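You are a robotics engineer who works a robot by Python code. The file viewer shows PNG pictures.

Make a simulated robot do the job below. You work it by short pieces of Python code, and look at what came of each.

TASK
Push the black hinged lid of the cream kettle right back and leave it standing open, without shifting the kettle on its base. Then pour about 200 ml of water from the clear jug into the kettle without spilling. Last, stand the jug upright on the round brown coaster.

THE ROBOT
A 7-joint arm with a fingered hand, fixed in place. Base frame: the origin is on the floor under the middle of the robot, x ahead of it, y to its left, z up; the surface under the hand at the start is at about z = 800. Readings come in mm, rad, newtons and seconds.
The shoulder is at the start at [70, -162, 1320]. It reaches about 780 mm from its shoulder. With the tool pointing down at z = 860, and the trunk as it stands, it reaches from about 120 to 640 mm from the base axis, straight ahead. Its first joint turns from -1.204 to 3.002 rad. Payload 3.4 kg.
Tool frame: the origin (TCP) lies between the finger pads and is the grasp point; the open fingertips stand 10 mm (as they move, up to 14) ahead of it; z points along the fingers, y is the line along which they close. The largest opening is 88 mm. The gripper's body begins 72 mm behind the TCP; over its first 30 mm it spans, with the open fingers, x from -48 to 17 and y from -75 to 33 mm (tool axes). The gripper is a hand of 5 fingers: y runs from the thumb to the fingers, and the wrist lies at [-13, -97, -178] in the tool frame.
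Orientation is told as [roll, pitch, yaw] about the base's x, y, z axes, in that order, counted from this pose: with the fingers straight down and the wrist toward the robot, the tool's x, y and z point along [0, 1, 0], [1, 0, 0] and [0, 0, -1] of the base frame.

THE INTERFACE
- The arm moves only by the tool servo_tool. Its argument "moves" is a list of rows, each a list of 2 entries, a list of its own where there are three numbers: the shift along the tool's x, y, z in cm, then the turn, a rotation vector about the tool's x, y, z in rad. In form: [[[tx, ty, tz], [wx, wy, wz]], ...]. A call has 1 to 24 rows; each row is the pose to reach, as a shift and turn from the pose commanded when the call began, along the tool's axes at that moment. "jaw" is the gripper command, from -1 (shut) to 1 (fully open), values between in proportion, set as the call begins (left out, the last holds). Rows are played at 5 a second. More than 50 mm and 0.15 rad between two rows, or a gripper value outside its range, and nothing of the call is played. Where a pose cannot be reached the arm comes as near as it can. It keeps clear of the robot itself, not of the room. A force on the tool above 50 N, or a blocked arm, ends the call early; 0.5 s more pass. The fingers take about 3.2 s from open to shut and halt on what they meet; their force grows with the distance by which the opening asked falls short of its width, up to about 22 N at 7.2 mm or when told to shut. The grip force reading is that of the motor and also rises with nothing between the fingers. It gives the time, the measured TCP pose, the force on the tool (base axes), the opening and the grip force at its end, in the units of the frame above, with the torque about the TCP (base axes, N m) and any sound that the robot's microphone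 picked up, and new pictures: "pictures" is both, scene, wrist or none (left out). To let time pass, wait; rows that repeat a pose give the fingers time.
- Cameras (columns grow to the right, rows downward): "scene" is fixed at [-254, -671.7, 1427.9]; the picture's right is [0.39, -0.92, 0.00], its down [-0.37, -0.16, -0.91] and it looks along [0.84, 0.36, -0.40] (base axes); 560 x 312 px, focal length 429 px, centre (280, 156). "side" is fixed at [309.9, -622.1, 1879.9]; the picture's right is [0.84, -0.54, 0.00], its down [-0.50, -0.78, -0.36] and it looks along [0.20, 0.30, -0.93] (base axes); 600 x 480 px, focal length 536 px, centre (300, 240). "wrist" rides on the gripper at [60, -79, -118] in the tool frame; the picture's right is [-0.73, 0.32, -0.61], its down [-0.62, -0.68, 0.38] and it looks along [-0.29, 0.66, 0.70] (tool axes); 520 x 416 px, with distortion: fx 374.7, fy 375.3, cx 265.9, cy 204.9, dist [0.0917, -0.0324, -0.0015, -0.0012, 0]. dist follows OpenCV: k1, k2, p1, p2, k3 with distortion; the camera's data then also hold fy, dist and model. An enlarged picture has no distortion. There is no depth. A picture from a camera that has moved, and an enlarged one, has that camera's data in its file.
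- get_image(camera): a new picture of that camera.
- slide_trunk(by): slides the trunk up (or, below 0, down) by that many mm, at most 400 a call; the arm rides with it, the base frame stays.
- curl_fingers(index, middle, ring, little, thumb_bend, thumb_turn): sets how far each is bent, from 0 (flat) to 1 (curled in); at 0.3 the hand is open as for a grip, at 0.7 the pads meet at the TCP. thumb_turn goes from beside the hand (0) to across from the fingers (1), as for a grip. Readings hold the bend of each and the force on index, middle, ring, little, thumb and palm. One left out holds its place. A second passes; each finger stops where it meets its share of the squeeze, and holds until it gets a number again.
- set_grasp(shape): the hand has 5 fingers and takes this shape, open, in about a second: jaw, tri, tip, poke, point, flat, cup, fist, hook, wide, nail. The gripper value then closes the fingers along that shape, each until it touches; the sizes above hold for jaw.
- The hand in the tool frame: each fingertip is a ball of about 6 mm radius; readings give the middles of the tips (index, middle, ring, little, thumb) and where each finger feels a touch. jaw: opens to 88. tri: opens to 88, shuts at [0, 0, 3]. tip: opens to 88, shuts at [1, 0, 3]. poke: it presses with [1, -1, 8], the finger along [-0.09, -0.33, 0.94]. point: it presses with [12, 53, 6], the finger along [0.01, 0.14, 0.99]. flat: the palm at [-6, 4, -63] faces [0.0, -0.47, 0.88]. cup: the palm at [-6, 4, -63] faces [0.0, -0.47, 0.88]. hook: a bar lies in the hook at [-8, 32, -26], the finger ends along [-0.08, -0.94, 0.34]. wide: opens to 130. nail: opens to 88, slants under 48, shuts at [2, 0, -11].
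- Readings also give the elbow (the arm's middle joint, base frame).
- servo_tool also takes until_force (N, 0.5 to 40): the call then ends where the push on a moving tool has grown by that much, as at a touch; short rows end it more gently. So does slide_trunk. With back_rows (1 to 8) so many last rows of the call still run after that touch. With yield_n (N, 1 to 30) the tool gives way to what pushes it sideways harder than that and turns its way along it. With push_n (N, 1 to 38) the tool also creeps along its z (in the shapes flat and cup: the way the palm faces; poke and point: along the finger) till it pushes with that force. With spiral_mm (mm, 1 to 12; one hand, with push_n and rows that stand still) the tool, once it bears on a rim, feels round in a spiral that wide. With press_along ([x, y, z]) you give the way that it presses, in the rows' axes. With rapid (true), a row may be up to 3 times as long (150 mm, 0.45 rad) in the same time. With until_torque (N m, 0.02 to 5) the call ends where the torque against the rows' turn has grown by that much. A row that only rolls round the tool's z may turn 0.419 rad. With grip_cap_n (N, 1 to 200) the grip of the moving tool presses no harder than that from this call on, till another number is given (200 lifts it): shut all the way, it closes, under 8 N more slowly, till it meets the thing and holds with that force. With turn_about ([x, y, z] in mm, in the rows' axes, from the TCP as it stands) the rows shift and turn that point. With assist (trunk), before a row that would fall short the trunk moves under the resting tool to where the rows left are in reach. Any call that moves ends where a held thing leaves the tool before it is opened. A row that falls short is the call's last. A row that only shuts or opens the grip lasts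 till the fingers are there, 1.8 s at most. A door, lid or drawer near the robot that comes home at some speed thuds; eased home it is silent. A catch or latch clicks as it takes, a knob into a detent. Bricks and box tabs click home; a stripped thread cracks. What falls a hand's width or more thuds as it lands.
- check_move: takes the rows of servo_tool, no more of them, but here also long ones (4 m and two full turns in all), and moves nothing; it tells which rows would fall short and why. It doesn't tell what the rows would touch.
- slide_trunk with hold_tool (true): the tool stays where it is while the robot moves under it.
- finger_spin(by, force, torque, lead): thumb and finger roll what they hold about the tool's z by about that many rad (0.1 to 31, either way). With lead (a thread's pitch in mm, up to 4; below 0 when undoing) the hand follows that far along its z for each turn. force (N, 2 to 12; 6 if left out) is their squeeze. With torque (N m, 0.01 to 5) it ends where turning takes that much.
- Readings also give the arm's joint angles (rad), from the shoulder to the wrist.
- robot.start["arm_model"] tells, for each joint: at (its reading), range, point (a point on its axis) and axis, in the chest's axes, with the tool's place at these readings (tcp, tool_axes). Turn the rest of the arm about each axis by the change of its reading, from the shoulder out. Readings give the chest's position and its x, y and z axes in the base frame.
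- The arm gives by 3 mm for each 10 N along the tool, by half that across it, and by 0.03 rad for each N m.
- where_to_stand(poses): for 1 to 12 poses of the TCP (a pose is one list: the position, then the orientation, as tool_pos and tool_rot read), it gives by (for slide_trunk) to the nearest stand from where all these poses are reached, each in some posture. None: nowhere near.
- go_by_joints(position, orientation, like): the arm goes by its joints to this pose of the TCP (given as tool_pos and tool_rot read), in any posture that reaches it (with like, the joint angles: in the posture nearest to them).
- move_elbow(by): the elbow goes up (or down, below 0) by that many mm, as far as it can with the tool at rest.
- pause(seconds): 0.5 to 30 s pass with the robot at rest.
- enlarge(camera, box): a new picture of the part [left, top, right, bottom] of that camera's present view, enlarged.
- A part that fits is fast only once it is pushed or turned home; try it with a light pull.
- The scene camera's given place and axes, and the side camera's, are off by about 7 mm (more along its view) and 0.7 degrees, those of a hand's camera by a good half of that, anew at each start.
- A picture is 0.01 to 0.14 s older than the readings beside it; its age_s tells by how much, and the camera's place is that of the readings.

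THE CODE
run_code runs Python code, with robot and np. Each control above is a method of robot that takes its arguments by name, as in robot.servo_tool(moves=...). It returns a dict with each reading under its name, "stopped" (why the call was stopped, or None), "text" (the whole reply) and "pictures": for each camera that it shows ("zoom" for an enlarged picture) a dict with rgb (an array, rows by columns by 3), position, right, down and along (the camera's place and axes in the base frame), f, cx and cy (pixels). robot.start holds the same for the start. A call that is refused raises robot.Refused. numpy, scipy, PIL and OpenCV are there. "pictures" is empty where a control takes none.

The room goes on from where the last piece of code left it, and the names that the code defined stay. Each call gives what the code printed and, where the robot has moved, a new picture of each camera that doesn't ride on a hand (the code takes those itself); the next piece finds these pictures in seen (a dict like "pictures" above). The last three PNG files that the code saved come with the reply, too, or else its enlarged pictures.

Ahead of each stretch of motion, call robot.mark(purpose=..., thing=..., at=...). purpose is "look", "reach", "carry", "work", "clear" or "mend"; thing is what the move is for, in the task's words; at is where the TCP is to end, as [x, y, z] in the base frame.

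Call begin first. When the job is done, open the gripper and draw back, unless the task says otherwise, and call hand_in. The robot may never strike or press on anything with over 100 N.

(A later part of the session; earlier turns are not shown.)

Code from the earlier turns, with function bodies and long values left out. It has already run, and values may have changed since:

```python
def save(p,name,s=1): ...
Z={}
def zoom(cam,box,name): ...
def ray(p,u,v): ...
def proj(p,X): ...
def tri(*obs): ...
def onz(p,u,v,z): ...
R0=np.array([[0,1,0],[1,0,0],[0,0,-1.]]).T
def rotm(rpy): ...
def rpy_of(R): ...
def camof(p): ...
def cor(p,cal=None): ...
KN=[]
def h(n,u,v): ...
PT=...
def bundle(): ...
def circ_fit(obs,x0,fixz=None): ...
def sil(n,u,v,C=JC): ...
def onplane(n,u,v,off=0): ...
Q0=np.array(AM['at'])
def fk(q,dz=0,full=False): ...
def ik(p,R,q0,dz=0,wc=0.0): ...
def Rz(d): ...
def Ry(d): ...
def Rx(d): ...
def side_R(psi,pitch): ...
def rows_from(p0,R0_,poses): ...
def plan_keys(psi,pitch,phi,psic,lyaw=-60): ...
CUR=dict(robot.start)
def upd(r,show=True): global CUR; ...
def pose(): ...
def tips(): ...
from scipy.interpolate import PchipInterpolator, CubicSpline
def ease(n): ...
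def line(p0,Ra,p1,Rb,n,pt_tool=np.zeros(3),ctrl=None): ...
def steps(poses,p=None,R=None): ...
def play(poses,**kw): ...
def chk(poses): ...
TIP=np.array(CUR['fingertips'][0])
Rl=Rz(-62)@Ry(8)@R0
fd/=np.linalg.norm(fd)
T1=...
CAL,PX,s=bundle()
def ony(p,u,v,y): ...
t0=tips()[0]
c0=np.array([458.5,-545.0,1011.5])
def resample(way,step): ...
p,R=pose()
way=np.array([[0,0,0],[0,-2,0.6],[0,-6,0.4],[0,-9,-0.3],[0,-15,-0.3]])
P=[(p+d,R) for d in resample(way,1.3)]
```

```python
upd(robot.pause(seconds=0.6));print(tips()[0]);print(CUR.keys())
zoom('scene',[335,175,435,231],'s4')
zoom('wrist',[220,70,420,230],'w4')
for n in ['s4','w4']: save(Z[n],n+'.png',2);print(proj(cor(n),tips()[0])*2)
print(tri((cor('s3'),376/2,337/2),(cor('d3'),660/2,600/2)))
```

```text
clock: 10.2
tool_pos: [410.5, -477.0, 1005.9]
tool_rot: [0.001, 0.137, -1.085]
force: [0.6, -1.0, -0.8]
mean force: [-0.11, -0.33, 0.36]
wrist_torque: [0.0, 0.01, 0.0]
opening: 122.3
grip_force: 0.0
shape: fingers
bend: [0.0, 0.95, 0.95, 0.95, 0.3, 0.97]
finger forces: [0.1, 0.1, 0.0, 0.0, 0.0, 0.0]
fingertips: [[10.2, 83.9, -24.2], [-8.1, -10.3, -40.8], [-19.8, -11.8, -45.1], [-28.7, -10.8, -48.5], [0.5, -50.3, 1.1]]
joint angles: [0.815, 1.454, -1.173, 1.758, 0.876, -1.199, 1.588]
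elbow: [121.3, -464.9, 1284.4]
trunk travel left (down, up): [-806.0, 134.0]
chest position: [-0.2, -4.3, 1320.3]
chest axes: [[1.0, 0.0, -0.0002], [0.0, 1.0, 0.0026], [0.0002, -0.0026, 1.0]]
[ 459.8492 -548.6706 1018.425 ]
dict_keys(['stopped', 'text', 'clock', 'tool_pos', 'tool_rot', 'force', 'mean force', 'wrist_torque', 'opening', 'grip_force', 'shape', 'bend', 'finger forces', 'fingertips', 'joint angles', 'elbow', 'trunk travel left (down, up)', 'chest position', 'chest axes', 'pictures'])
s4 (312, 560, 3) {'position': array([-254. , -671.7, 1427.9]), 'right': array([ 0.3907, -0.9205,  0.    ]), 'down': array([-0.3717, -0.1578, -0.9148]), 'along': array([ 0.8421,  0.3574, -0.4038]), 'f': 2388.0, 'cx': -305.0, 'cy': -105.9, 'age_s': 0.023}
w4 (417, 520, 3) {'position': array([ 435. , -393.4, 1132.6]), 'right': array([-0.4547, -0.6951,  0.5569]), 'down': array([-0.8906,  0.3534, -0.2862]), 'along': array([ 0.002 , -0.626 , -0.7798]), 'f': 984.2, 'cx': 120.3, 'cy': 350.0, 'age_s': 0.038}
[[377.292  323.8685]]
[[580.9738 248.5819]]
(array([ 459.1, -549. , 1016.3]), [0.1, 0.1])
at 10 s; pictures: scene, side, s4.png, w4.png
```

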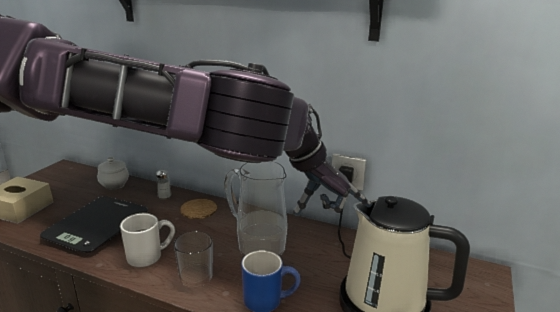

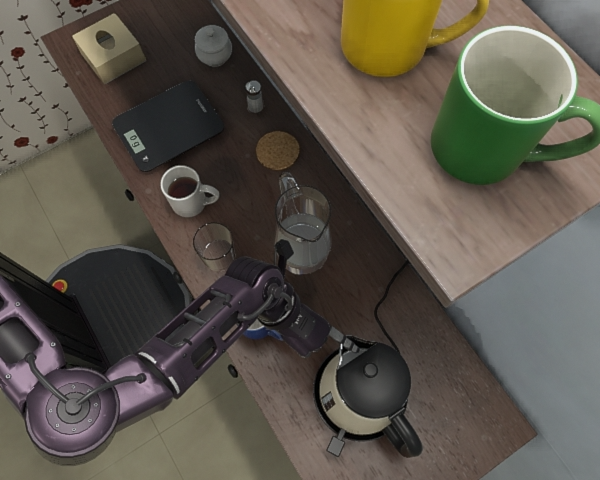

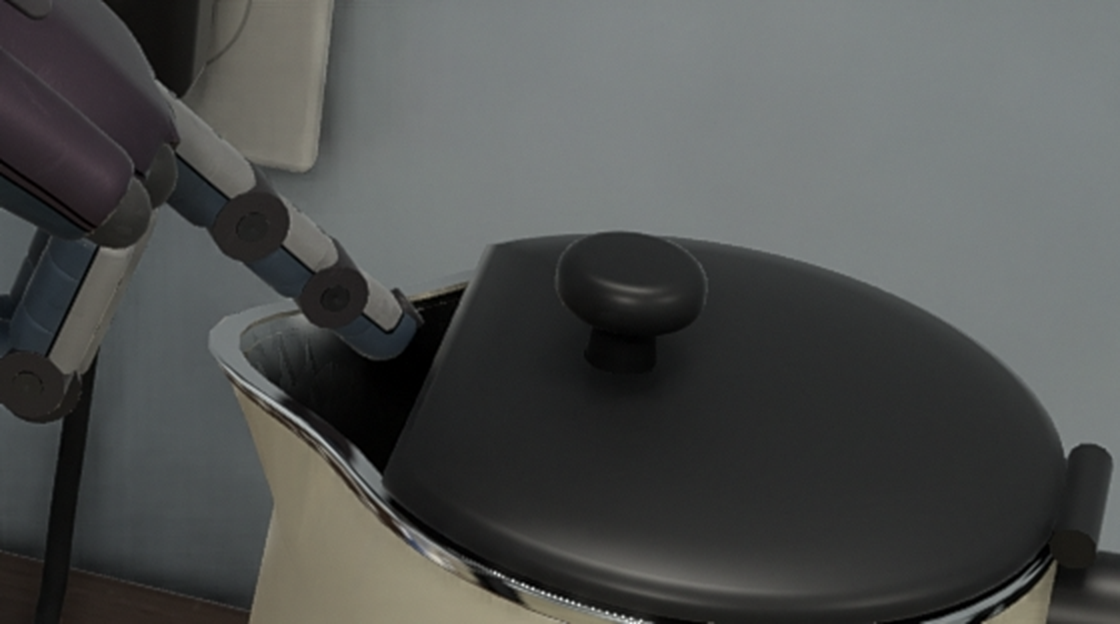

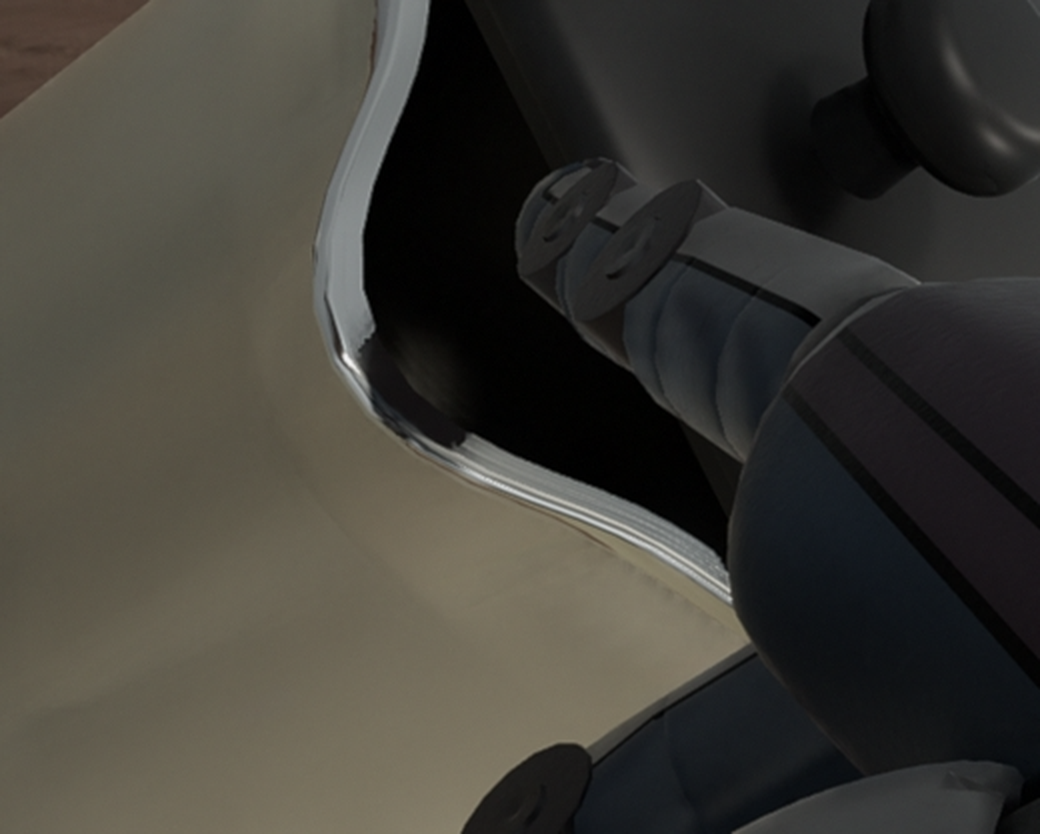

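```python
p,R=pose();t0=p+R@TIP;print(t0)
way=np.array([t0,[457.8,-547,1016.8],[457.8,-550.5,1016.8],[457.8,-553.0,1015.8]])
P=[(t-R@TIP,R) for t in resample(way,2.2)]
r=play(P);print(tips()[0],pose()[0]+pose()[1]@TIP)
zoom('scene',[335,175,435,231],'s5')
zoom('wrist',[220,70,420,230],'w5')
for n in ['s5','w5']: save(Z[n],n+'.png',2)
```

```text
[ 457.6525 -545.3575 1014.6292]
clock: 11.7
tool_pos: [412.0, -484.1, 1006.2]
tool_rot: [0.002, 0.138, -1.083]
force: [0.3, 1.4, 0.0]
wrist_torque: [0.01, 0.01, 0.09]
opening: 117.4
grip_force: 0.1
shape: fingers
bend: [0.01, 0.95, 0.95, 0.95, 0.3, 0.97]
finger forces: [1.4, 0.0, 0.0, 0.0, 0.0, 0.0]
fingertips: [[9.7, 79.3, -20.9], [-8.1, -10.3, -40.8], [-19.8, -11.8, -45.1], [-28.7, -10.8, -48.5], [0.5, -50.3, 1.1]]
touch: [[6.8, 86.6, -20.1], -, -, -, -]
joint angles: [0.815, 1.454, -1.171, 1.73, 0.888, -1.182, 1.56]
elbow: [122.6, -463.2, 1285.0]
joints allow a turn about the tool's z of: [0.349, -0.873]
trunk travel left (down, up): [-806.0, 134.0]
chest position: [-0.1, -4.0, 1320.3]
chest axes: [[1.0, 0.0001, -0.0002], [-0.0001, 1.0, 0.0024], [0.0002, -0.0024, 1.0]]
[ 458.6935 -551.5006 1016.0118] [ 459.2762 -552.3812 1014.8564]
s5 (312, 560, 3) {'position': array([-254. , -671.7, 1427.9]), 'right': array([ 0.3907, -0.9205,  0.    ]), 'down': array([-0.3717, -0.1578, -0.9148]), 'along': array([ 0.8421,  0.3574, -0.4038]), 'f': 2388.0, 'cx': -305.0, 'cy': -105.9, 'age_s': 0.028}
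w5 (417, 520, 3) {'position': array([ 435.3, -401.5, 1133.3]), 'right': array([-0.4534, -0.6969,  0.5557]), 'down': array([-0.8913,  0.3514, -0.2865]), 'along': array([ 0.0043, -0.6252, -0.7805]), 'f': 984.2, 'cx': 120.3, 'cy': 350.0, 'age_s': 0.043}
at 12 s; pictures: scene, side, s5.png, w5.png
```

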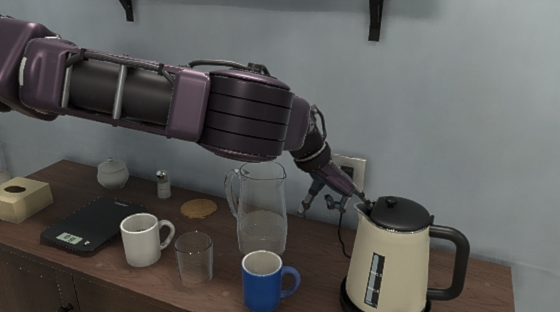

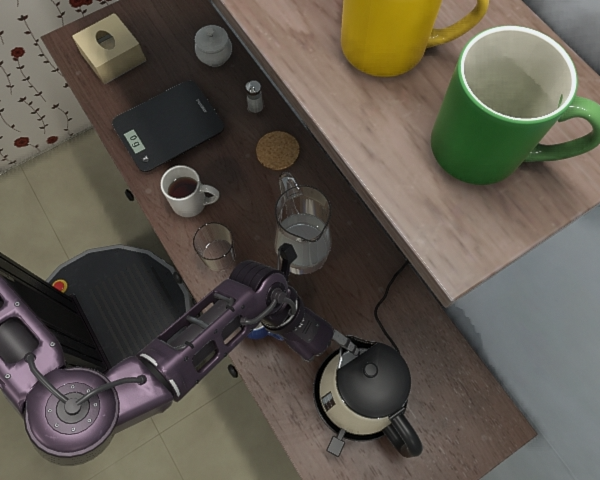

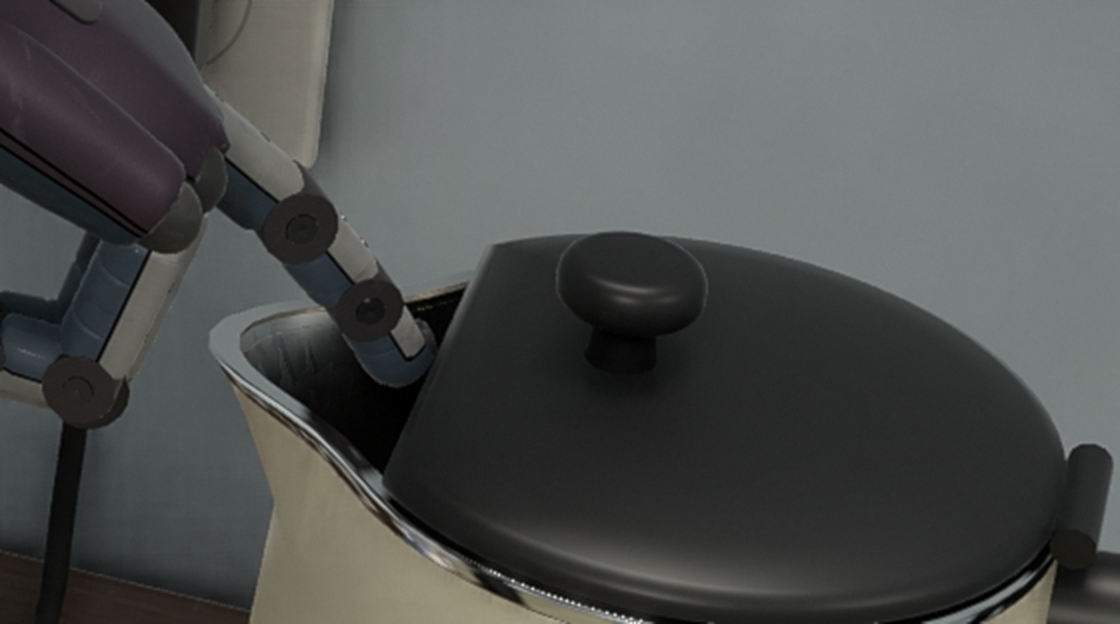

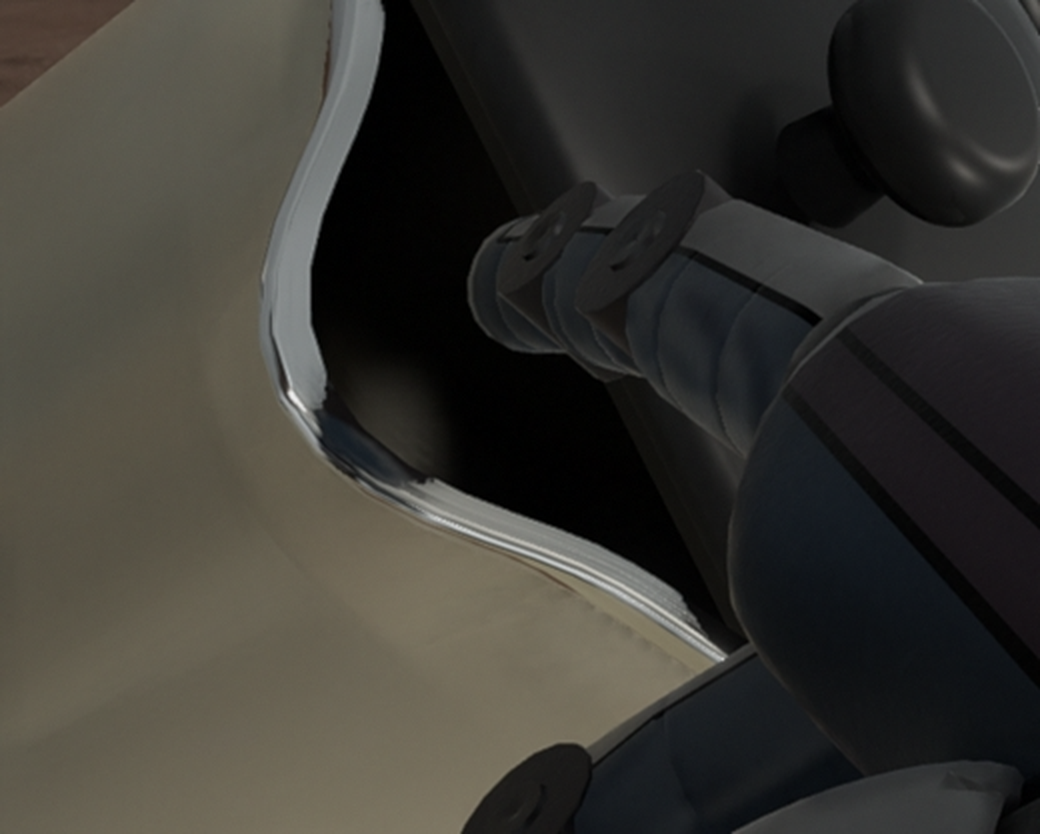

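```python
HG=np.array([457.7,-664.1,1014.3])
p,R=pose()
cpt=p+R@np.array(CUR['touch'][0]);print(cpt)
def arc(th,rad=104.8,off=0.0):
    t=np.radians(th);return HG+np.array([0,rad*np.cos(t)-off*np.sin(t),rad*np.sin(t)+off*np.cos(t)])
ths=[0,0.3,1,2,3.5,5,7,9,11,13,14.5,15]
P=[(p+arc(t)-arc(0)+[0,-0.7,0],R) for t in ths]
robot.mark(purpose='work',thing='black hinged lid of the cream kettle',at=[412,-625,1090])
r=play(P,push_n=2.5,press_along=(R.T@np.array([0,-1,0.])).tolist());print(tips()[0],pose()[0]+pose()[1]@TIP)
zoom('scene',[335,170,435,226],'s6')
zoom('wrist',[220,70,420,230],'w6')
for n in ['s6','w6']: save(Z[n],n+'.png',2)
```

```text
[ 459.47   -559.1484 1014.2094]
clock: 14.4
tool_pos: [410.8, -490.1, 1032.8]
tool_rot: [0.002, 0.142, -1.081]
force: [0.3, 0.2, 0.0]
wrist_torque: [-0.02, -0.01, 0.0]
opening: 117.4
grip_force: 0.0
shape: fingers
bend: [0.01, 0.95, 0.95, 0.95, 0.3, 0.97]
finger forces: [0.0, 0.0, 0.0, 0.0, 0.0, 0.0]
fingertips: [[9.7, 79.3, -20.9], [-8.1, -10.3, -40.8], [-19.8, -11.8, -45.1], [-28.7, -10.8, -48.5], [0.5, -50.3, 1.1]]
joint angles: [0.852, 1.489, -1.131, 1.744, 0.941, -1.227, 1.497]
elbow: [117.0, -467.9, 1295.6]
joints allow a turn about the tool's z of: [0.175, -0.873]
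trunk travel left (down, up): [-806.0, 134.0]
chest position: [-0.2, -4.4, 1320.3]
chest axes: [[1.0, -0.0001, -0.0002], [0.0001, 1.0, 0.0027], [0.0002, -0.0027, 1.0]]
heard: click
[ 457.6463 -557.4411 1042.286 ] [ 458.2286 -558.3165 1041.1264]
s6 (312, 560, 3) {'position': array([-254. , -671.7, 1427.9]), 'right': array([ 0.3907, -0.9205,  0.    ]), 'down': array([-0.3717, -0.1578, -0.9148]), 'along': array([ 0.8421,  0.3574, -0.4038]), 'f': 2388.0, 'cx': -305.0, 'cy': -78.0, 'age_s': 0.02}
w6 (417, 520, 3) {'position': array([ 434.1, -408.6, 1161.1]), 'right': array([-0.4511, -0.6986,  0.5554]), 'down': array([-0.8925,  0.3486, -0.2864]), 'along': array([ 0.0066, -0.6249, -0.7807]), 'f': 984.2, 'cx': 120.3, 'cy': 350.0, 'age_s': 0.035}
at 14 s; pictures: scene, side, s6.png, w6.png
```

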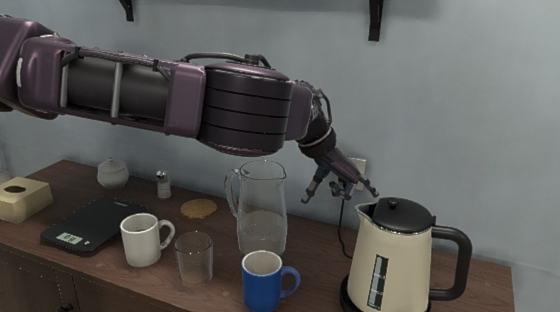

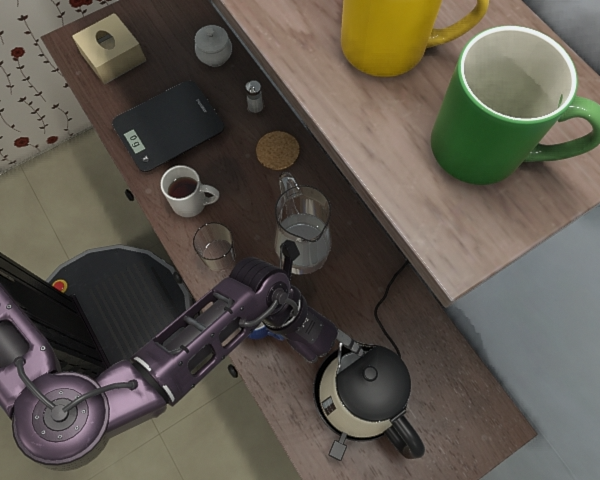

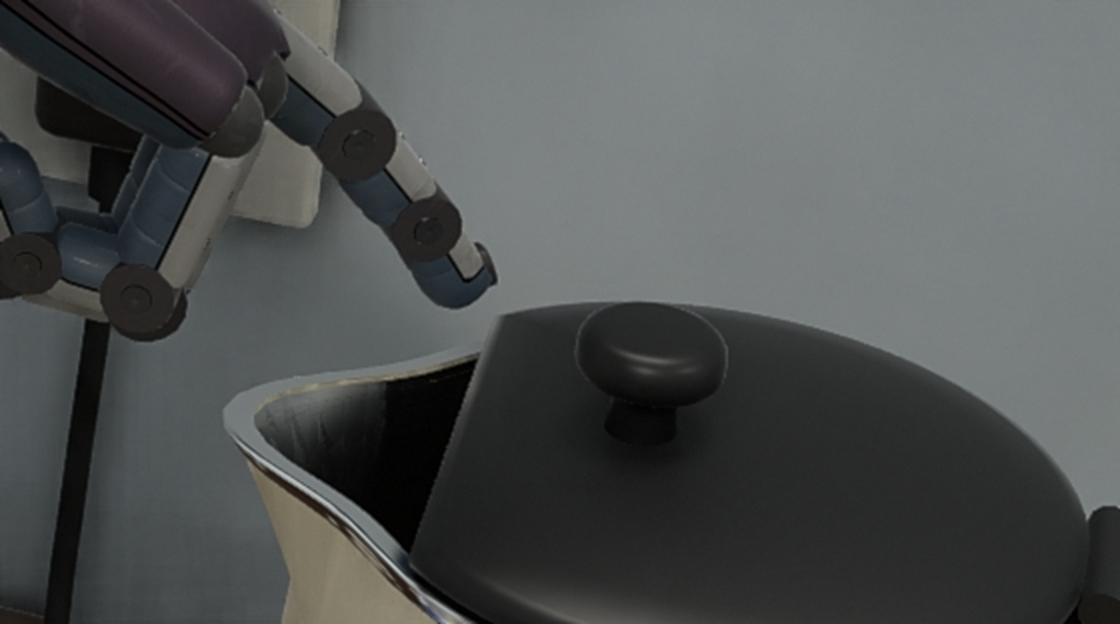

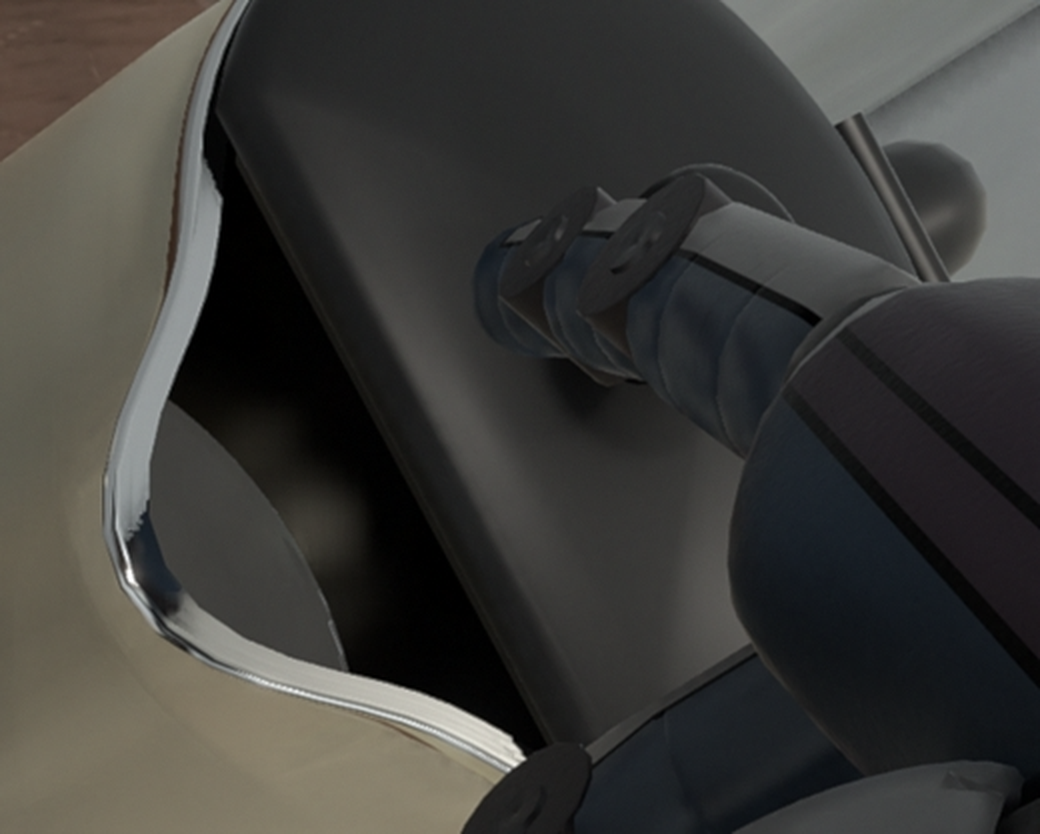

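```python
zoom('side',[295,320,455,470],'dk7')
zoom('scene',[320,170,490,312],'sk7')
zoom('side',[325,330,425,410],'dk27')
zoom('scene',[350,185,450,241],'sk27')
save(np.hstack([Z['dk']['rgb'],Z['dk7']['rgb']]),'a.png',1.5)
save(np.hstack([Z['sk']['rgb'],Z['sk7']['rgb']]),'b.png',1.5)
save(Z['dk27'],'c.png',2)
```

```text
dk7 (480, 600, 3) {'position': array([ 309.9, -622.1, 1879.9]), 'right': array([ 0.8407, -0.5414,  0.    ]), 'down': array([-0.5046, -0.7836, -0.3623]), 'along': array([ 0.1962,  0.3046, -0.9321]), 'f': 1714.6, 'cx': 60.0, 'cy': -256.0, 'age_s': 0.036}
sk7 (312, 560, 3) {'position': array([-254. , -671.7, 1427.9]), 'right': array([ 0.3907, -0.9205,  0.    ]), 'down': array([-0.3717, -0.1578, -0.9148]), 'along': array([ 0.8421,  0.3574, -0.4038]), 'f': 941.7, 'cx': 5.4, 'cy': -30.8, 'age_s': 0.02}
dk27 (480, 600, 3) {'position': array([ 309.9, -622.1, 1879.9]), 'right': array([ 0.8407, -0.5414,  0.    ]), 'down': array([-0.5046, -0.7836, -0.3623]), 'along': array([ 0.1962,  0.3046, -0.9321]), 'f': 3214.8, 'cx': -150.0, 'cy': -540.0, 'age_s': 0.036}
sk27 (312, 560, 3) {'position': array([-254. , -671.7, 1427.9]), 'right': array([ 0.3907, -0.9205,  0.    ]), 'down': array([-0.3717, -0.1578, -0.9148]), 'along': array([ 0.8421,  0.3574, -0.4038]), 'f': 2388.0, 'cx': -388.6, 'cy': -161.6, 'age_s': 0.02}
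at 14 s; pictures: a.png, b.png, c.png
```

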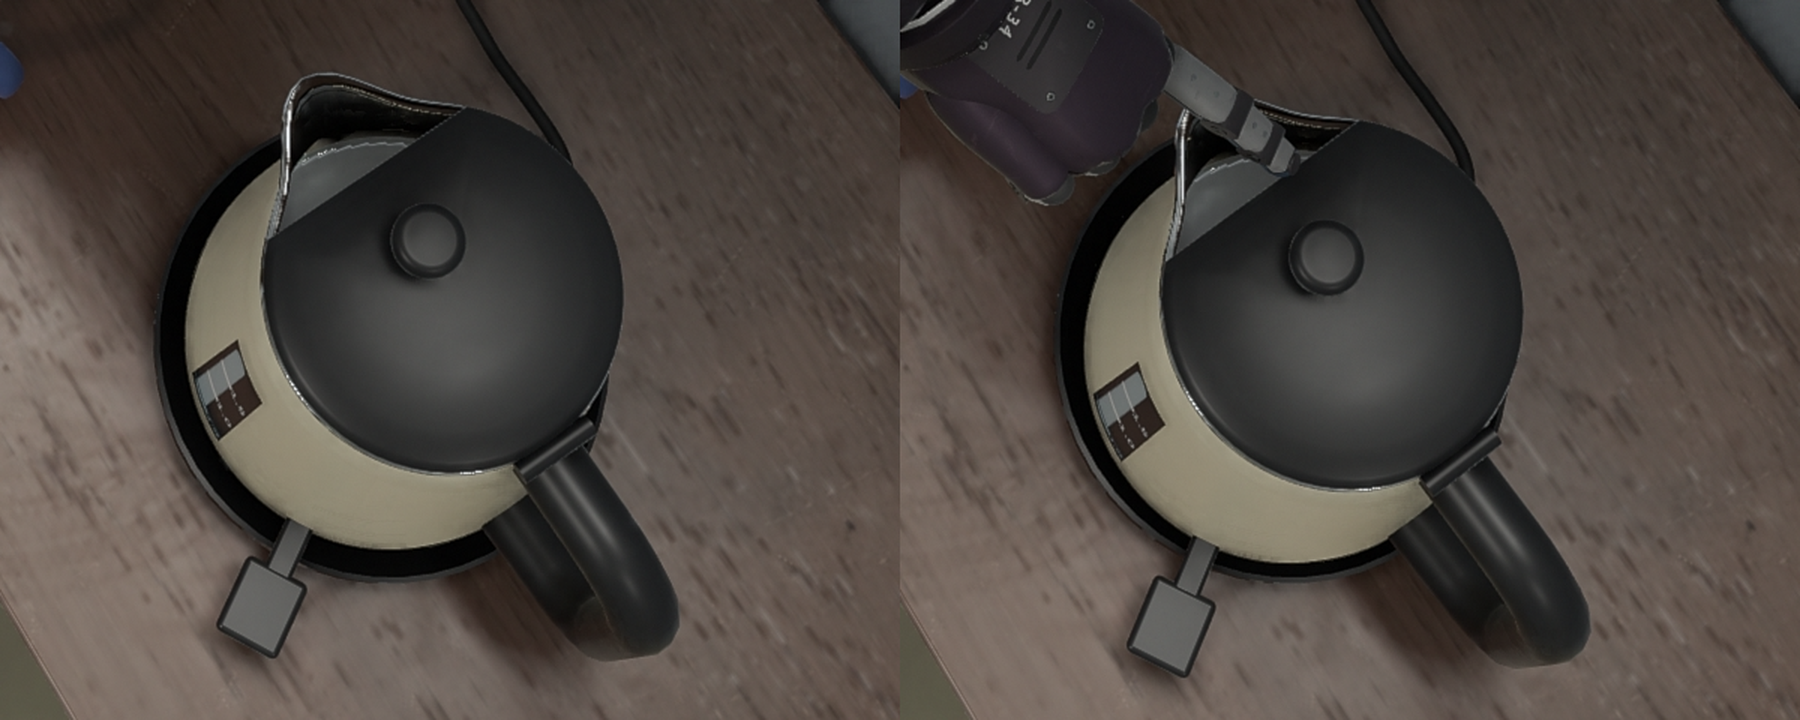

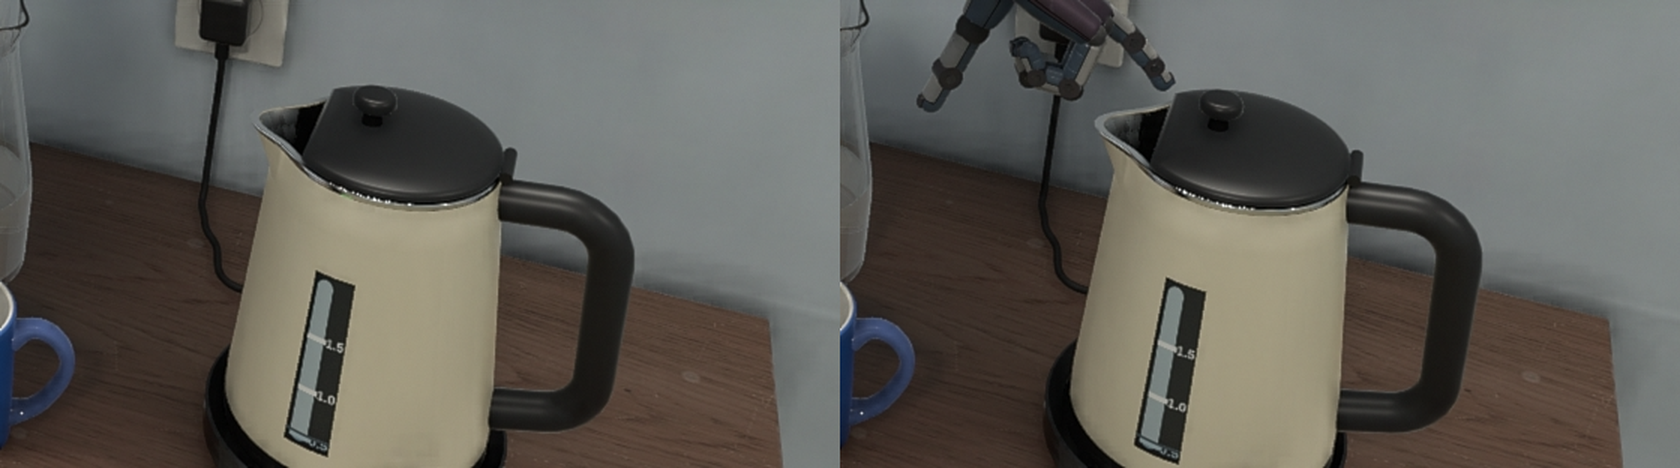

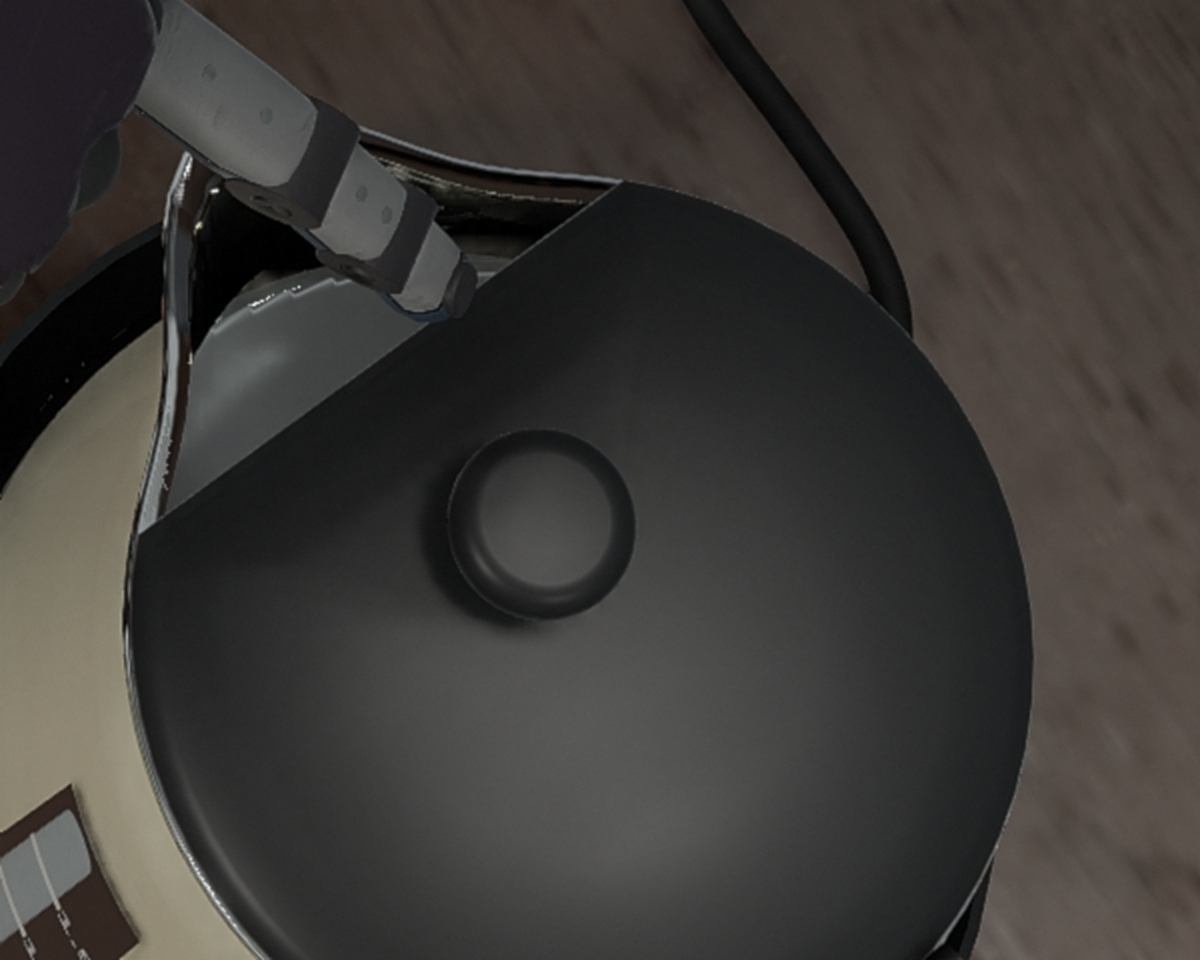

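```python
kn0=onz(cor('dk2'),546/2,482/2,1037.1);kn1=onz(cor('dk27'),541.5/2,525/2,1037.1)
a0=onz(cor('dk2'),641/2,148/2,1017);b0=onz(cor('dk2'),144/2,479/2,1015)
a1=onz(cor('dk27'),623/2,181/2,1017);b1=onz(cor('dk27'),139/2,534/2,1015)
print(kn0,kn1,kn1-kn0,a1-a0,b1-b0)
ang=lambda a,b:np.degrees(np.arctan2((a-b)[1],(a-b)[0]))
print(ang(a0,b0),ang(a1,b1))
print(tri((cor('s6'),652/2,354/2),(cor('dk27'),541.5/2,525/2)))
# dome profile from the wrist/scene pictures
print('stem foot',tri((cor('sk2'),454/2,246/2),(cor('w1'),795/2,118/2)))
print('base ring',circ_fit([('dk',[(103*2,215*2),(125*2,300*2),(180*2,362*2),(270*2,390*2),(330*2,379*2),(120*2,160*2),(170*2,102*2)])],[458,-602,825,90],825))
# reach
for q4 in [0.035,0.2,0.4,0.6]:
    q=Q0.copy();q[3]=q4;pts=fk(q,0,True)[2];print(q4,np.linalg.norm(pts[5]-pts[1]))
def lidR(th,yaw=0): return Rz(yaw)@Rx(th)
KNL=np.array([0,74.7,22.8])
def pinch_pose(th,rel,gam,H,yaw=0,pp=np.array([1,0,1.])):
    # rel: elevation of the fingers above the lid plane; gam: pinch axis from the hinge axis
    L=lidR(th,yaw);R=L@Rz(gam)@Rx(-(90-rel))@R0
    return H+L@KNL-R@pp,R
qc=np.array(CUR['joint angles'])
for gam in [15,30,45]:
  for dz in [0,-100,-160]:
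    q=qc.copy();print('gam',gam,'dz',dz)
    for th,rel in [(0,45),(30,25),(60,5),(85,-8),(95,-10),(102,-10)]:
        p,R=pinch_pose(th,rel,gam,HG);q,e=ik(p,R,q,dz,1.0);pts=fk(q,dz,True)[2]
        if th in(0,85,95,102): print('  ',th,q.round(2),round(e,1),'elbow',pts[3].round(),'wrist',pts[5].round(),round(np.linalg.norm(pts[5]-pts[1])))
```

```text
[ 457.9 -589.4 1037.1] [ 454.2 -593.5 1037.1] [-3.7 -4.1  0. ] [-4.6 -2.2  0. ] [-4.5 -5.6  0. ]
-0.28469718244996506 2.1369108537572523
(array([ 454.2, -593.5, 1037.3]), [0.0, 0.0])
stem foot (array([ 458.9, -589.5, 1022.9]), [0.4, 0.4])
base ring (array([ 459.9, -603.5,  825. ,   91.6]), array([ 2.1, -0.6, -1.1, -0.6,  1.2,  0.1, -1.1,  0. ]))
0.035 570.9224329963673
0.2 572.8767845473076
0.4 570.0581671417615
0.6 561.5840574854434
gam 15 dz 0
   0 [ 0.77  1.53 -1.26  1.51  0.38 -0.42  0.41] 0.0 elbow [ 105. -468. 1297.] wrist [ 334. -502. 1173.] 455
   85 [ 0.82  1.34 -0.83  0.63  2.17 -0.72 -1.19] 0.0 elbow [ 150. -457. 1272.] wrist [ 318. -656. 1237.] 560
   95 [ 1.09  1.18 -0.79  0.2   2.05 -0.95 -1.33] 12.0 elbow [ 201. -438. 1274.] wrist [ 313. -673. 1235.] 573
   102 [ 1.06  1.18 -0.75  0.2   2.06 -0.97 -1.27] 29.9 elbow [ 198. -440. 1272.] wrist [ 306. -675. 1231.] 573
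gam 15 dz -100
   0 [ 0.79  1.65 -1.02  1.63  0.83 -0.57 -0.04] 0.0 elbow [  80. -471. 1231.] wrist [ 334. -502. 1173.] 433
   85 [ 1.12  1.4  -0.81  0.72  1.81 -0.93 -0.95] 0.0 elbow [ 143. -462. 1206.] wrist [ 318. -656. 1237.] 554
   95 [ 1.48  1.2  -0.86  0.2   1.72 -1.12 -1.18] 7.4 elbow [ 202. -442. 1227.] wrist [ 314. -679. 1233.] 573
   102 [ 1.45  1.22 -0.85  0.2   1.77 -1.13 -1.12] 24.7 elbow [ 198. -443. 1223.] wrist [ 306. -683. 1227.] 573
gam 15 dz -160
   0 [ 0.89  1.68 -0.92  1.64  1.02 -0.72 -0.26] 0.0 elbow [  73. -471. 1180.] wrist [ 334. -502. 1173.] 431
   85 [ 1.41  1.34 -0.78  0.64  1.55 -1.13 -0.91] 0.0 elbow [ 162. -457. 1166.] wrist [ 318. -656. 1237.] 559
   95 [ 1.72  1.19 -0.87  0.2   1.49 -1.2  -1.1 ] 10.7 elbow [ 201. -439. 1199.] wrist [ 313. -675. 1232.] 573
   102 [ 1.7   1.21 -0.89  0.2   1.57 -1.21 -1.05] 27.3 elbow [ 197. -442. 1194.] wrist [ 305. -680. 1223.] 573
gam 30 dz 0
   0 [ 0.77  1.56 -1.31  1.41  1.06 -0.09 -0.4 ] 0.2 elbow [  97. -470. 1303.] wrist [ 315. -536. 1173.] 472
   85 [ 0.81  1.41 -1.22  0.68  0.07  0.6   1.3 ] 0.0 elbow [ 131. -462. 1275.] wrist [ 284. -660. 1196.] 557
   95 [ 0.98  1.22 -1.3   0.2  -0.07  0.9   1.49] 5.4 elbow [ 185. -441. 1252.] wrist [ 283. -678. 1195.] 573
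   102 [ 0.98  1.22 -1.34  0.2  -0.04  0.9   1.59] 20.5 elbow [ 183. -442. 1251.] wrist [ 279. -679. 1193.] 573
gam 30 dz -100
   0 [ 0.9   1.69 -1.16  1.53  1.46 -0.36 -0.8 ] 0.1 elbow [  69. -471. 1235.] wrist [ 315. -537. 1173.] 451
   85 [ 1.31  1.55 -1.41  0.85  2.64 -0.61 -1.36] 0.0 elbow [ 105. -469. 1215.] wrist [ 284. -660. 1196.] 543
   95 [ 1.23  1.4  -1.19  0.49  2.56 -0.86 -1.31] 0.0 elbow [ 148. -461. 1203.] wrist [ 285. -685. 1194.] 567
   102 [ 1.3   1.27 -1.04  0.2   2.4  -1.03 -1.3 ] 10.4 elbow [ 184. -449. 1203.] wrist [ 281. -693. 1189.] 573
gam 30 dz -160
   0 [ 1.05  1.71 -1.09  1.55  1.51 -0.57 -0.87] 0.1 elbow [  61. -470. 1180.] wrist [ 315. -537. 1173.] 449
   85 [ 1.31  1.54 -1.11  0.84  2.23 -0.76 -1.09] 0.0 elbow [ 107. -469. 1163.] wrist [ 284. -660. 1196.] 544
   95 [ 1.43  1.38 -1.02  0.48  2.14 -0.98 -1.13] 0.0 elbow [ 153. -460. 1163.] wrist [ 285. -685. 1194.] 567
   102 [ 1.57  1.27 -1.    0.2   2.06 -1.1  -1.17] 10.3 elbow [ 184. -449. 1175.] wrist [ 281. -693. 1188.] 573
gam 45 dz 0
   0 [ 0.74  1.54 -1.29  1.23 -0.18  0.34  0.68] 0.0 elbow [ 101. -469. 1298.] wrist [ 307. -575. 1173.] 499
   85 [ 0.65  1.33 -1.21  0.52  0.62  0.83  0.91] 0.0 elbow [ 139. -454. 1247.] wrist [ 263. -664. 1148.] 565
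   95 [ 0.78  1.2  -1.3   0.2   0.49  0.95  1.2 ] 6.2 elbow [ 174. -438. 1227.] wrist [ 262. -672. 1148.] 573
   102 [ 0.79  1.2  -1.33  0.2   0.5   0.93  1.32] 17.4 elbow [ 173. -439. 1227.] wrist [ 260. -673. 1149.] 573
gam 45 dz -100
   0 [ 0.03  1.8  -0.57  1.36 -0.13  0.37  0.85] 0.0 elbow [  92. -465. 1277.] wrist [ 307. -575. 1173.] 479
   85 [ 0.43  1.57 -0.79  0.85  0.4   0.63  1.1 ] 0.0 elbow [  97. -470. 1210.] wrist [ 263. -664. 1147.] 543
   95 [ 0.66  1.46 -0.84  0.64  0.07  0.73  1.43] 0.0 elbow [ 118. -466. 1188.] wrist [ 263. -681. 1146.] 559
   102 [ 1.04  1.29 -1.    0.22 -0.19  0.98  1.61] 1.3 elbow [ 172. -451. 1178.] wrist [ 263. -695. 1143.] 573
gam 45 dz -160
   0 [ 1.31  1.68 -1.3   1.38  2.03 -0.69 -1.57] 0.1 elbow [  66. -471. 1169.] wrist [ 307. -575. 1173.] 477
   85 [ 2.3   1.63 -2.26  0.9   2.86 -0.61 -1.57] 0.2 elbow [  85. -471. 1148.] wrist [ 263. -664. 1148.] 539
   95 [ 2.59  1.61 -2.57  0.82  2.86 -0.63 -1.42] 7.0 elbow [  93. -470. 1151.] wrist [ 260. -672. 1148.] 546
   102 [ 2.57  1.6  -2.57  0.79  2.86 -0.65 -1.3 ] 16.7 elbow [  94. -470. 1153.] wrist [ 257. -676. 1148.] 548
at 14 s; pictures: none, as the robot has not moved
```

```python
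WR=np.array([-13,-97,-178.])
for dz in [0,-80,-120,-160]:
    print(dz,[(g,round(np.linalg.norm(pinch_pose(95,-7,g,HG)[0]+pinch_pose(95,-7,g,HG)[1]@WR-[70,-163,1320+dz]))) for g in (20,30,40,50,60,70,80)])
qc=np.array(CUR['joint angles'])
p,R=pose()
for gam,dz in [(50,-120),(60,-120),(60,-160)]:
    q=qc.copy();print('gam',gam,'dz',dz)
    for d in np.linspace(0,dz,5): q,e=ik(p,R,q,d,0.5)
    print('  now',q.round(2),e)
    p1,R1=pinch_pose(0,20,gam,HG)
    for pp,RR in line(p,R,p1-40*R1[:,2],R1,12):
        q,e=ik(pp,RR,q,dz,0.5)
    for th,rel in [(0,20),(20,0),(40,-7),(60,-7),(80,-7),(90,-7),(95,-7),(100,-7)]:
        pp,RR=pinch_pose(th,rel,gam,HG);q,e=ik(pp,RR,q,dz,0.5);pts=fk(q,dz,True)[2]
        print('  ',th,q.round(2),round(e,1),'elbow',pts[3].round(),'wrist',pts[5].round(),round(np.linalg.norm(pts[5]-pts[1])))
for gam in (40,50,60):
  for the in (92,96):
    ks=[pinch_pose(th,rel,gam,HG) for th,rel in [(0,20),(20,0),(40,-7),(60,-7),(80,-7),(the,-7)]]
    print(gam,the,robot.where_to_stand(poses=[list(map(float,np.r_[a,rpy_of(b)])) for a,b in ks])['text']);chk(ks)
```

```text
0 [(20, 592), (30, 587), (40, 586), (50, 591), (60, 599), (70, 611), (80, 627)]
-80 [(20, 584), (30, 575), (40, 570), (50, 570), (60, 573), (70, 581), (80, 593)]
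-120 [(20, 584), (30, 573), (40, 566), (50, 563), (60, 565), (70, 570), (80, 580)]
-160 [(20, 587), (30, 574), (40, 565), (50, 559), (60, 558), (70, 561), (80, 569)]
gam 50 dz -120
  now [ 2.56  1.49 -2.57  1.74  1.16 -1.41  1.33] 10.698007896174525
   0 [ 1.58  1.77 -1.89  1.52  0.14  0.22  0.03] 0.0 elbow [  37. -469. 1191.] wrist [ 270. -559. 1111.] 454
   20 [ 2.17  1.86 -2.34  1.47  0.44  0.32 -0.27] 0.0 elbow [  25. -463. 1144.] wrist [ 258. -568. 1088.] 462
   40 [ 2.13  1.83 -2.29  1.39  0.59  0.36 -0.09] 0.0 elbow [  31. -465. 1153.] wrist [ 258. -585. 1100.] 475
   60 [ 1.9   1.74 -2.11  1.22  0.51  0.46  0.44] 0.0 elbow [  49. -470. 1177.] wrist [ 258. -619. 1122.] 501
   80 [ 1.78  1.62 -2.08  0.92  0.46  0.64  0.95] 0.0 elbow [  84. -471. 1188.] wrist [ 258. -658. 1131.] 536
   90 [ 1.65  1.52 -2.08  0.7   0.54  0.78  1.16] 0.0 elbow [ 113. -468. 1189.] wrist [ 258. -679. 1130.] 555
   95 [ 1.52  1.44 -2.04  0.54  0.6   0.88  1.29] 0.0 elbow [ 134. -464. 1184.] wrist [ 258. -689. 1128.] 565
   100 [ 1.3   1.3  -1.96  0.21  0.67  1.05  1.48] 1.1 elbow [ 171. -452. 1160.] wrist [ 258. -697. 1126.] 573
gam 60 dz -120
  now [ 2.56  1.49 -2.57  1.74  1.16 -1.41  1.33] 10.698007896174525
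   0 [ 1.19  1.72 -1.6   1.35  0.26  0.53 -0.08] 0.0 elbow [  54. -471. 1205.] wrist [ 268. -592. 1111.] 482
   20 [ 1.24  1.69 -1.78  1.27  0.88  0.78 -0.47] 0.0 elbow [  61. -471. 1197.] wrist [ 254. -601. 1076.] 493
   40 [ 1.23  1.67 -1.78  1.21  1.04  0.85 -0.27] 0.0 elbow [  66. -471. 1195.] wrist [ 254. -612. 1077.] 502
   60 [ 1.21  1.63 -1.72  1.06  0.99  0.84  0.19] 0.0 elbow [  77. -471. 1192.] wrist [ 254. -636. 1091.] 521
   80 [ 1.19  1.55 -1.72  0.82  0.92  0.88  0.69] 0.0 elbow [ 102. -469. 1183.] wrist [ 254. -664. 1096.] 546
   90 [ 1.16  1.47 -1.72  0.64  0.89  0.93  0.96] 0.0 elbow [ 122. -466. 1173.] wrist [ 254. -679. 1095.] 559
   95 [ 1.13  1.42 -1.71  0.51  0.87  0.97  1.11] 0.0 elbow [ 136. -462. 1164.] wrist [ 254. -685. 1093.] 566
   100 [ 1.08  1.3  -1.7   0.25  0.85  1.06  1.31] 0.1 elbow [ 164. -451. 1145.] wrist [ 254. -692. 1091.] 573
gam 60 dz -160
  now [-0.09  1.98 -0.09  1.77  1.43 -1.18  1.39] 0.0016820787908473432
   0 [ 1.51  1.76 -1.7   1.38 -0.18  0.53  0.32] 0.0 elbow [  40. -470. 1158.] wrist [ 268. -592. 1111.] 476
   20 [ 1.82  1.78 -2.05  1.33  0.44  0.61 -0.14] 0.0 elbow [  36. -469. 1137.] wrist [ 254. -601. 1076.] 485
   40 [ 1.83  1.76 -2.06  1.27  0.66  0.65 -0.03] 0.0 elbow [  42. -469. 1138.] wrist [ 254. -612. 1077.] 494
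   60 [ 1.75  1.7  -1.98  1.11  0.65  0.68  0.4 ] 0.0 elbow [  58. -471. 1146.] wrist [ 254. -636. 1091.] 515
   80 [ 1.67  1.61 -1.96  0.89  0.66  0.76  0.83] 0.0 elbow [  85. -471. 1150.] wrist [ 254. -664. 1096.] 540
   90 [ 1.59  1.54 -1.96  0.73  0.69  0.83  1.05] 0.0 elbow [ 106. -469. 1150.] wrist [ 254. -679. 1095.] 553
   95 [ 1.52  1.5  -1.94  0.63  0.72  0.87  1.17] 0.0 elbow [ 119. -467. 1147.] wrist [ 254. -685. 1093.] 560
   100 [ 1.44  1.44 -1.92  0.5   0.74  0.93  1.3 ] 0.0 elbow [ 135. -464. 1141.] wrist [ 254. -692. 1091.] 567
40 92 by: None
would fall short: row 5, 6 (row 5: joint 7 at its end (1 is at the shoulder); short by 27.0 mm and 0.367 rad; the last pose is in reach with the trunk moved by -50.0 mm; with assist the robot looks for a place from which the rows are in reach)
fingertips at the last pose, as now bent (base frame): [[507.0, -682.0, 1156.0], [423.0, -696.0, 1115.0], [418.0, -707.0, 1118.0], [416.0, -716.0, 1122.0], [420.0, -691.0, 1057.0]]
40 96 by: None
would fall short: row 5, 6 (row 5: joint 7 at its end (1 is at the shoulder); short by 27.0 mm and 0.367 rad; the last pose is in reach with the trunk moved by -100.0 mm; with assist the robot looks for a place from which the rows are in reach)
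fingertips at the last pose, as now bent (base frame): [[507.0, -691.0, 1154.0], [423.0, -702.0, 1113.0], [418.0, -714.0, 1115.0], [416.0, -723.0, 1119.0], [420.0, -694.0, 1055.0]]
50 92 by: None
would fall short: row 4, 5, 6 (row 4: joint 7 at its end (1 is at the shoulder); short by 4.0 mm and 0.052 rad; the last pose is in reach with the trunk moved by -50.0 mm; with assist the robot looks for a place from which the rows are in reach)
fingertips at the last pose, as now bent (base frame): [[495.0, -682.0, 1163.0], [419.0, -695.0, 1109.0], [414.0, -707.0, 1111.0], [410.0, -715.0, 1114.0], [426.0, -691.0, 1051.0]]
50 96 by: None
would fall short: row 4, 5, 6 (row 4: joint 7 at its end (1 is at the shoulder); short by 4.0 mm and 0.052 rad; the last pose is in reach with the trunk moved by -100.0 mm; with assist the robot looks for a place from which the rows are in reach)
fingertips at the last pose, as now bent (base frame): [[495.0, -692.0, 1162.0], [419.0, -702.0, 1107.0], [414.0, -713.0, 1107.0], [410.0, -722.0, 1111.0], [426.0, -693.0, 1049.0]]
60 92 by: None
would fall short: row 4, 5, 6 (row 4: joint 7 at its end (1 is at the shoulder); short by 13.0 mm and 0.175 rad; the last pose is in reach with the trunk moved by -100.0 mm; with assist the robot looks for a place from which the rows are in reach)
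fingertips at the last pose, as now bent (base frame): [[481.0, -682.0, 1169.0], [416.0, -695.0, 1102.0], [410.0, -707.0, 1103.0], [407.0, -715.0, 1106.0], [433.0, -690.0, 1046.0]]
60 96 by: None
would fall short: row 4, 5, 6 (row 4: joint 7 at its end (1 is at the shoulder); short by 13.0 mm and 0.175 rad; the last pose is in reach with the trunk moved by -100.0 mm; with assist the robot looks for a place from which the rows are in reach)
fingertips at the last pose, as now bent (base frame): [[481.0, -693.0, 1167.0], [416.0, -701.0, 1100.0], [410.0, -713.0, 1099.0], [407.0, -721.0, 1102.0], [433.0, -693.0, 1044.0]]
at 14 s; pictures: scene, side
```

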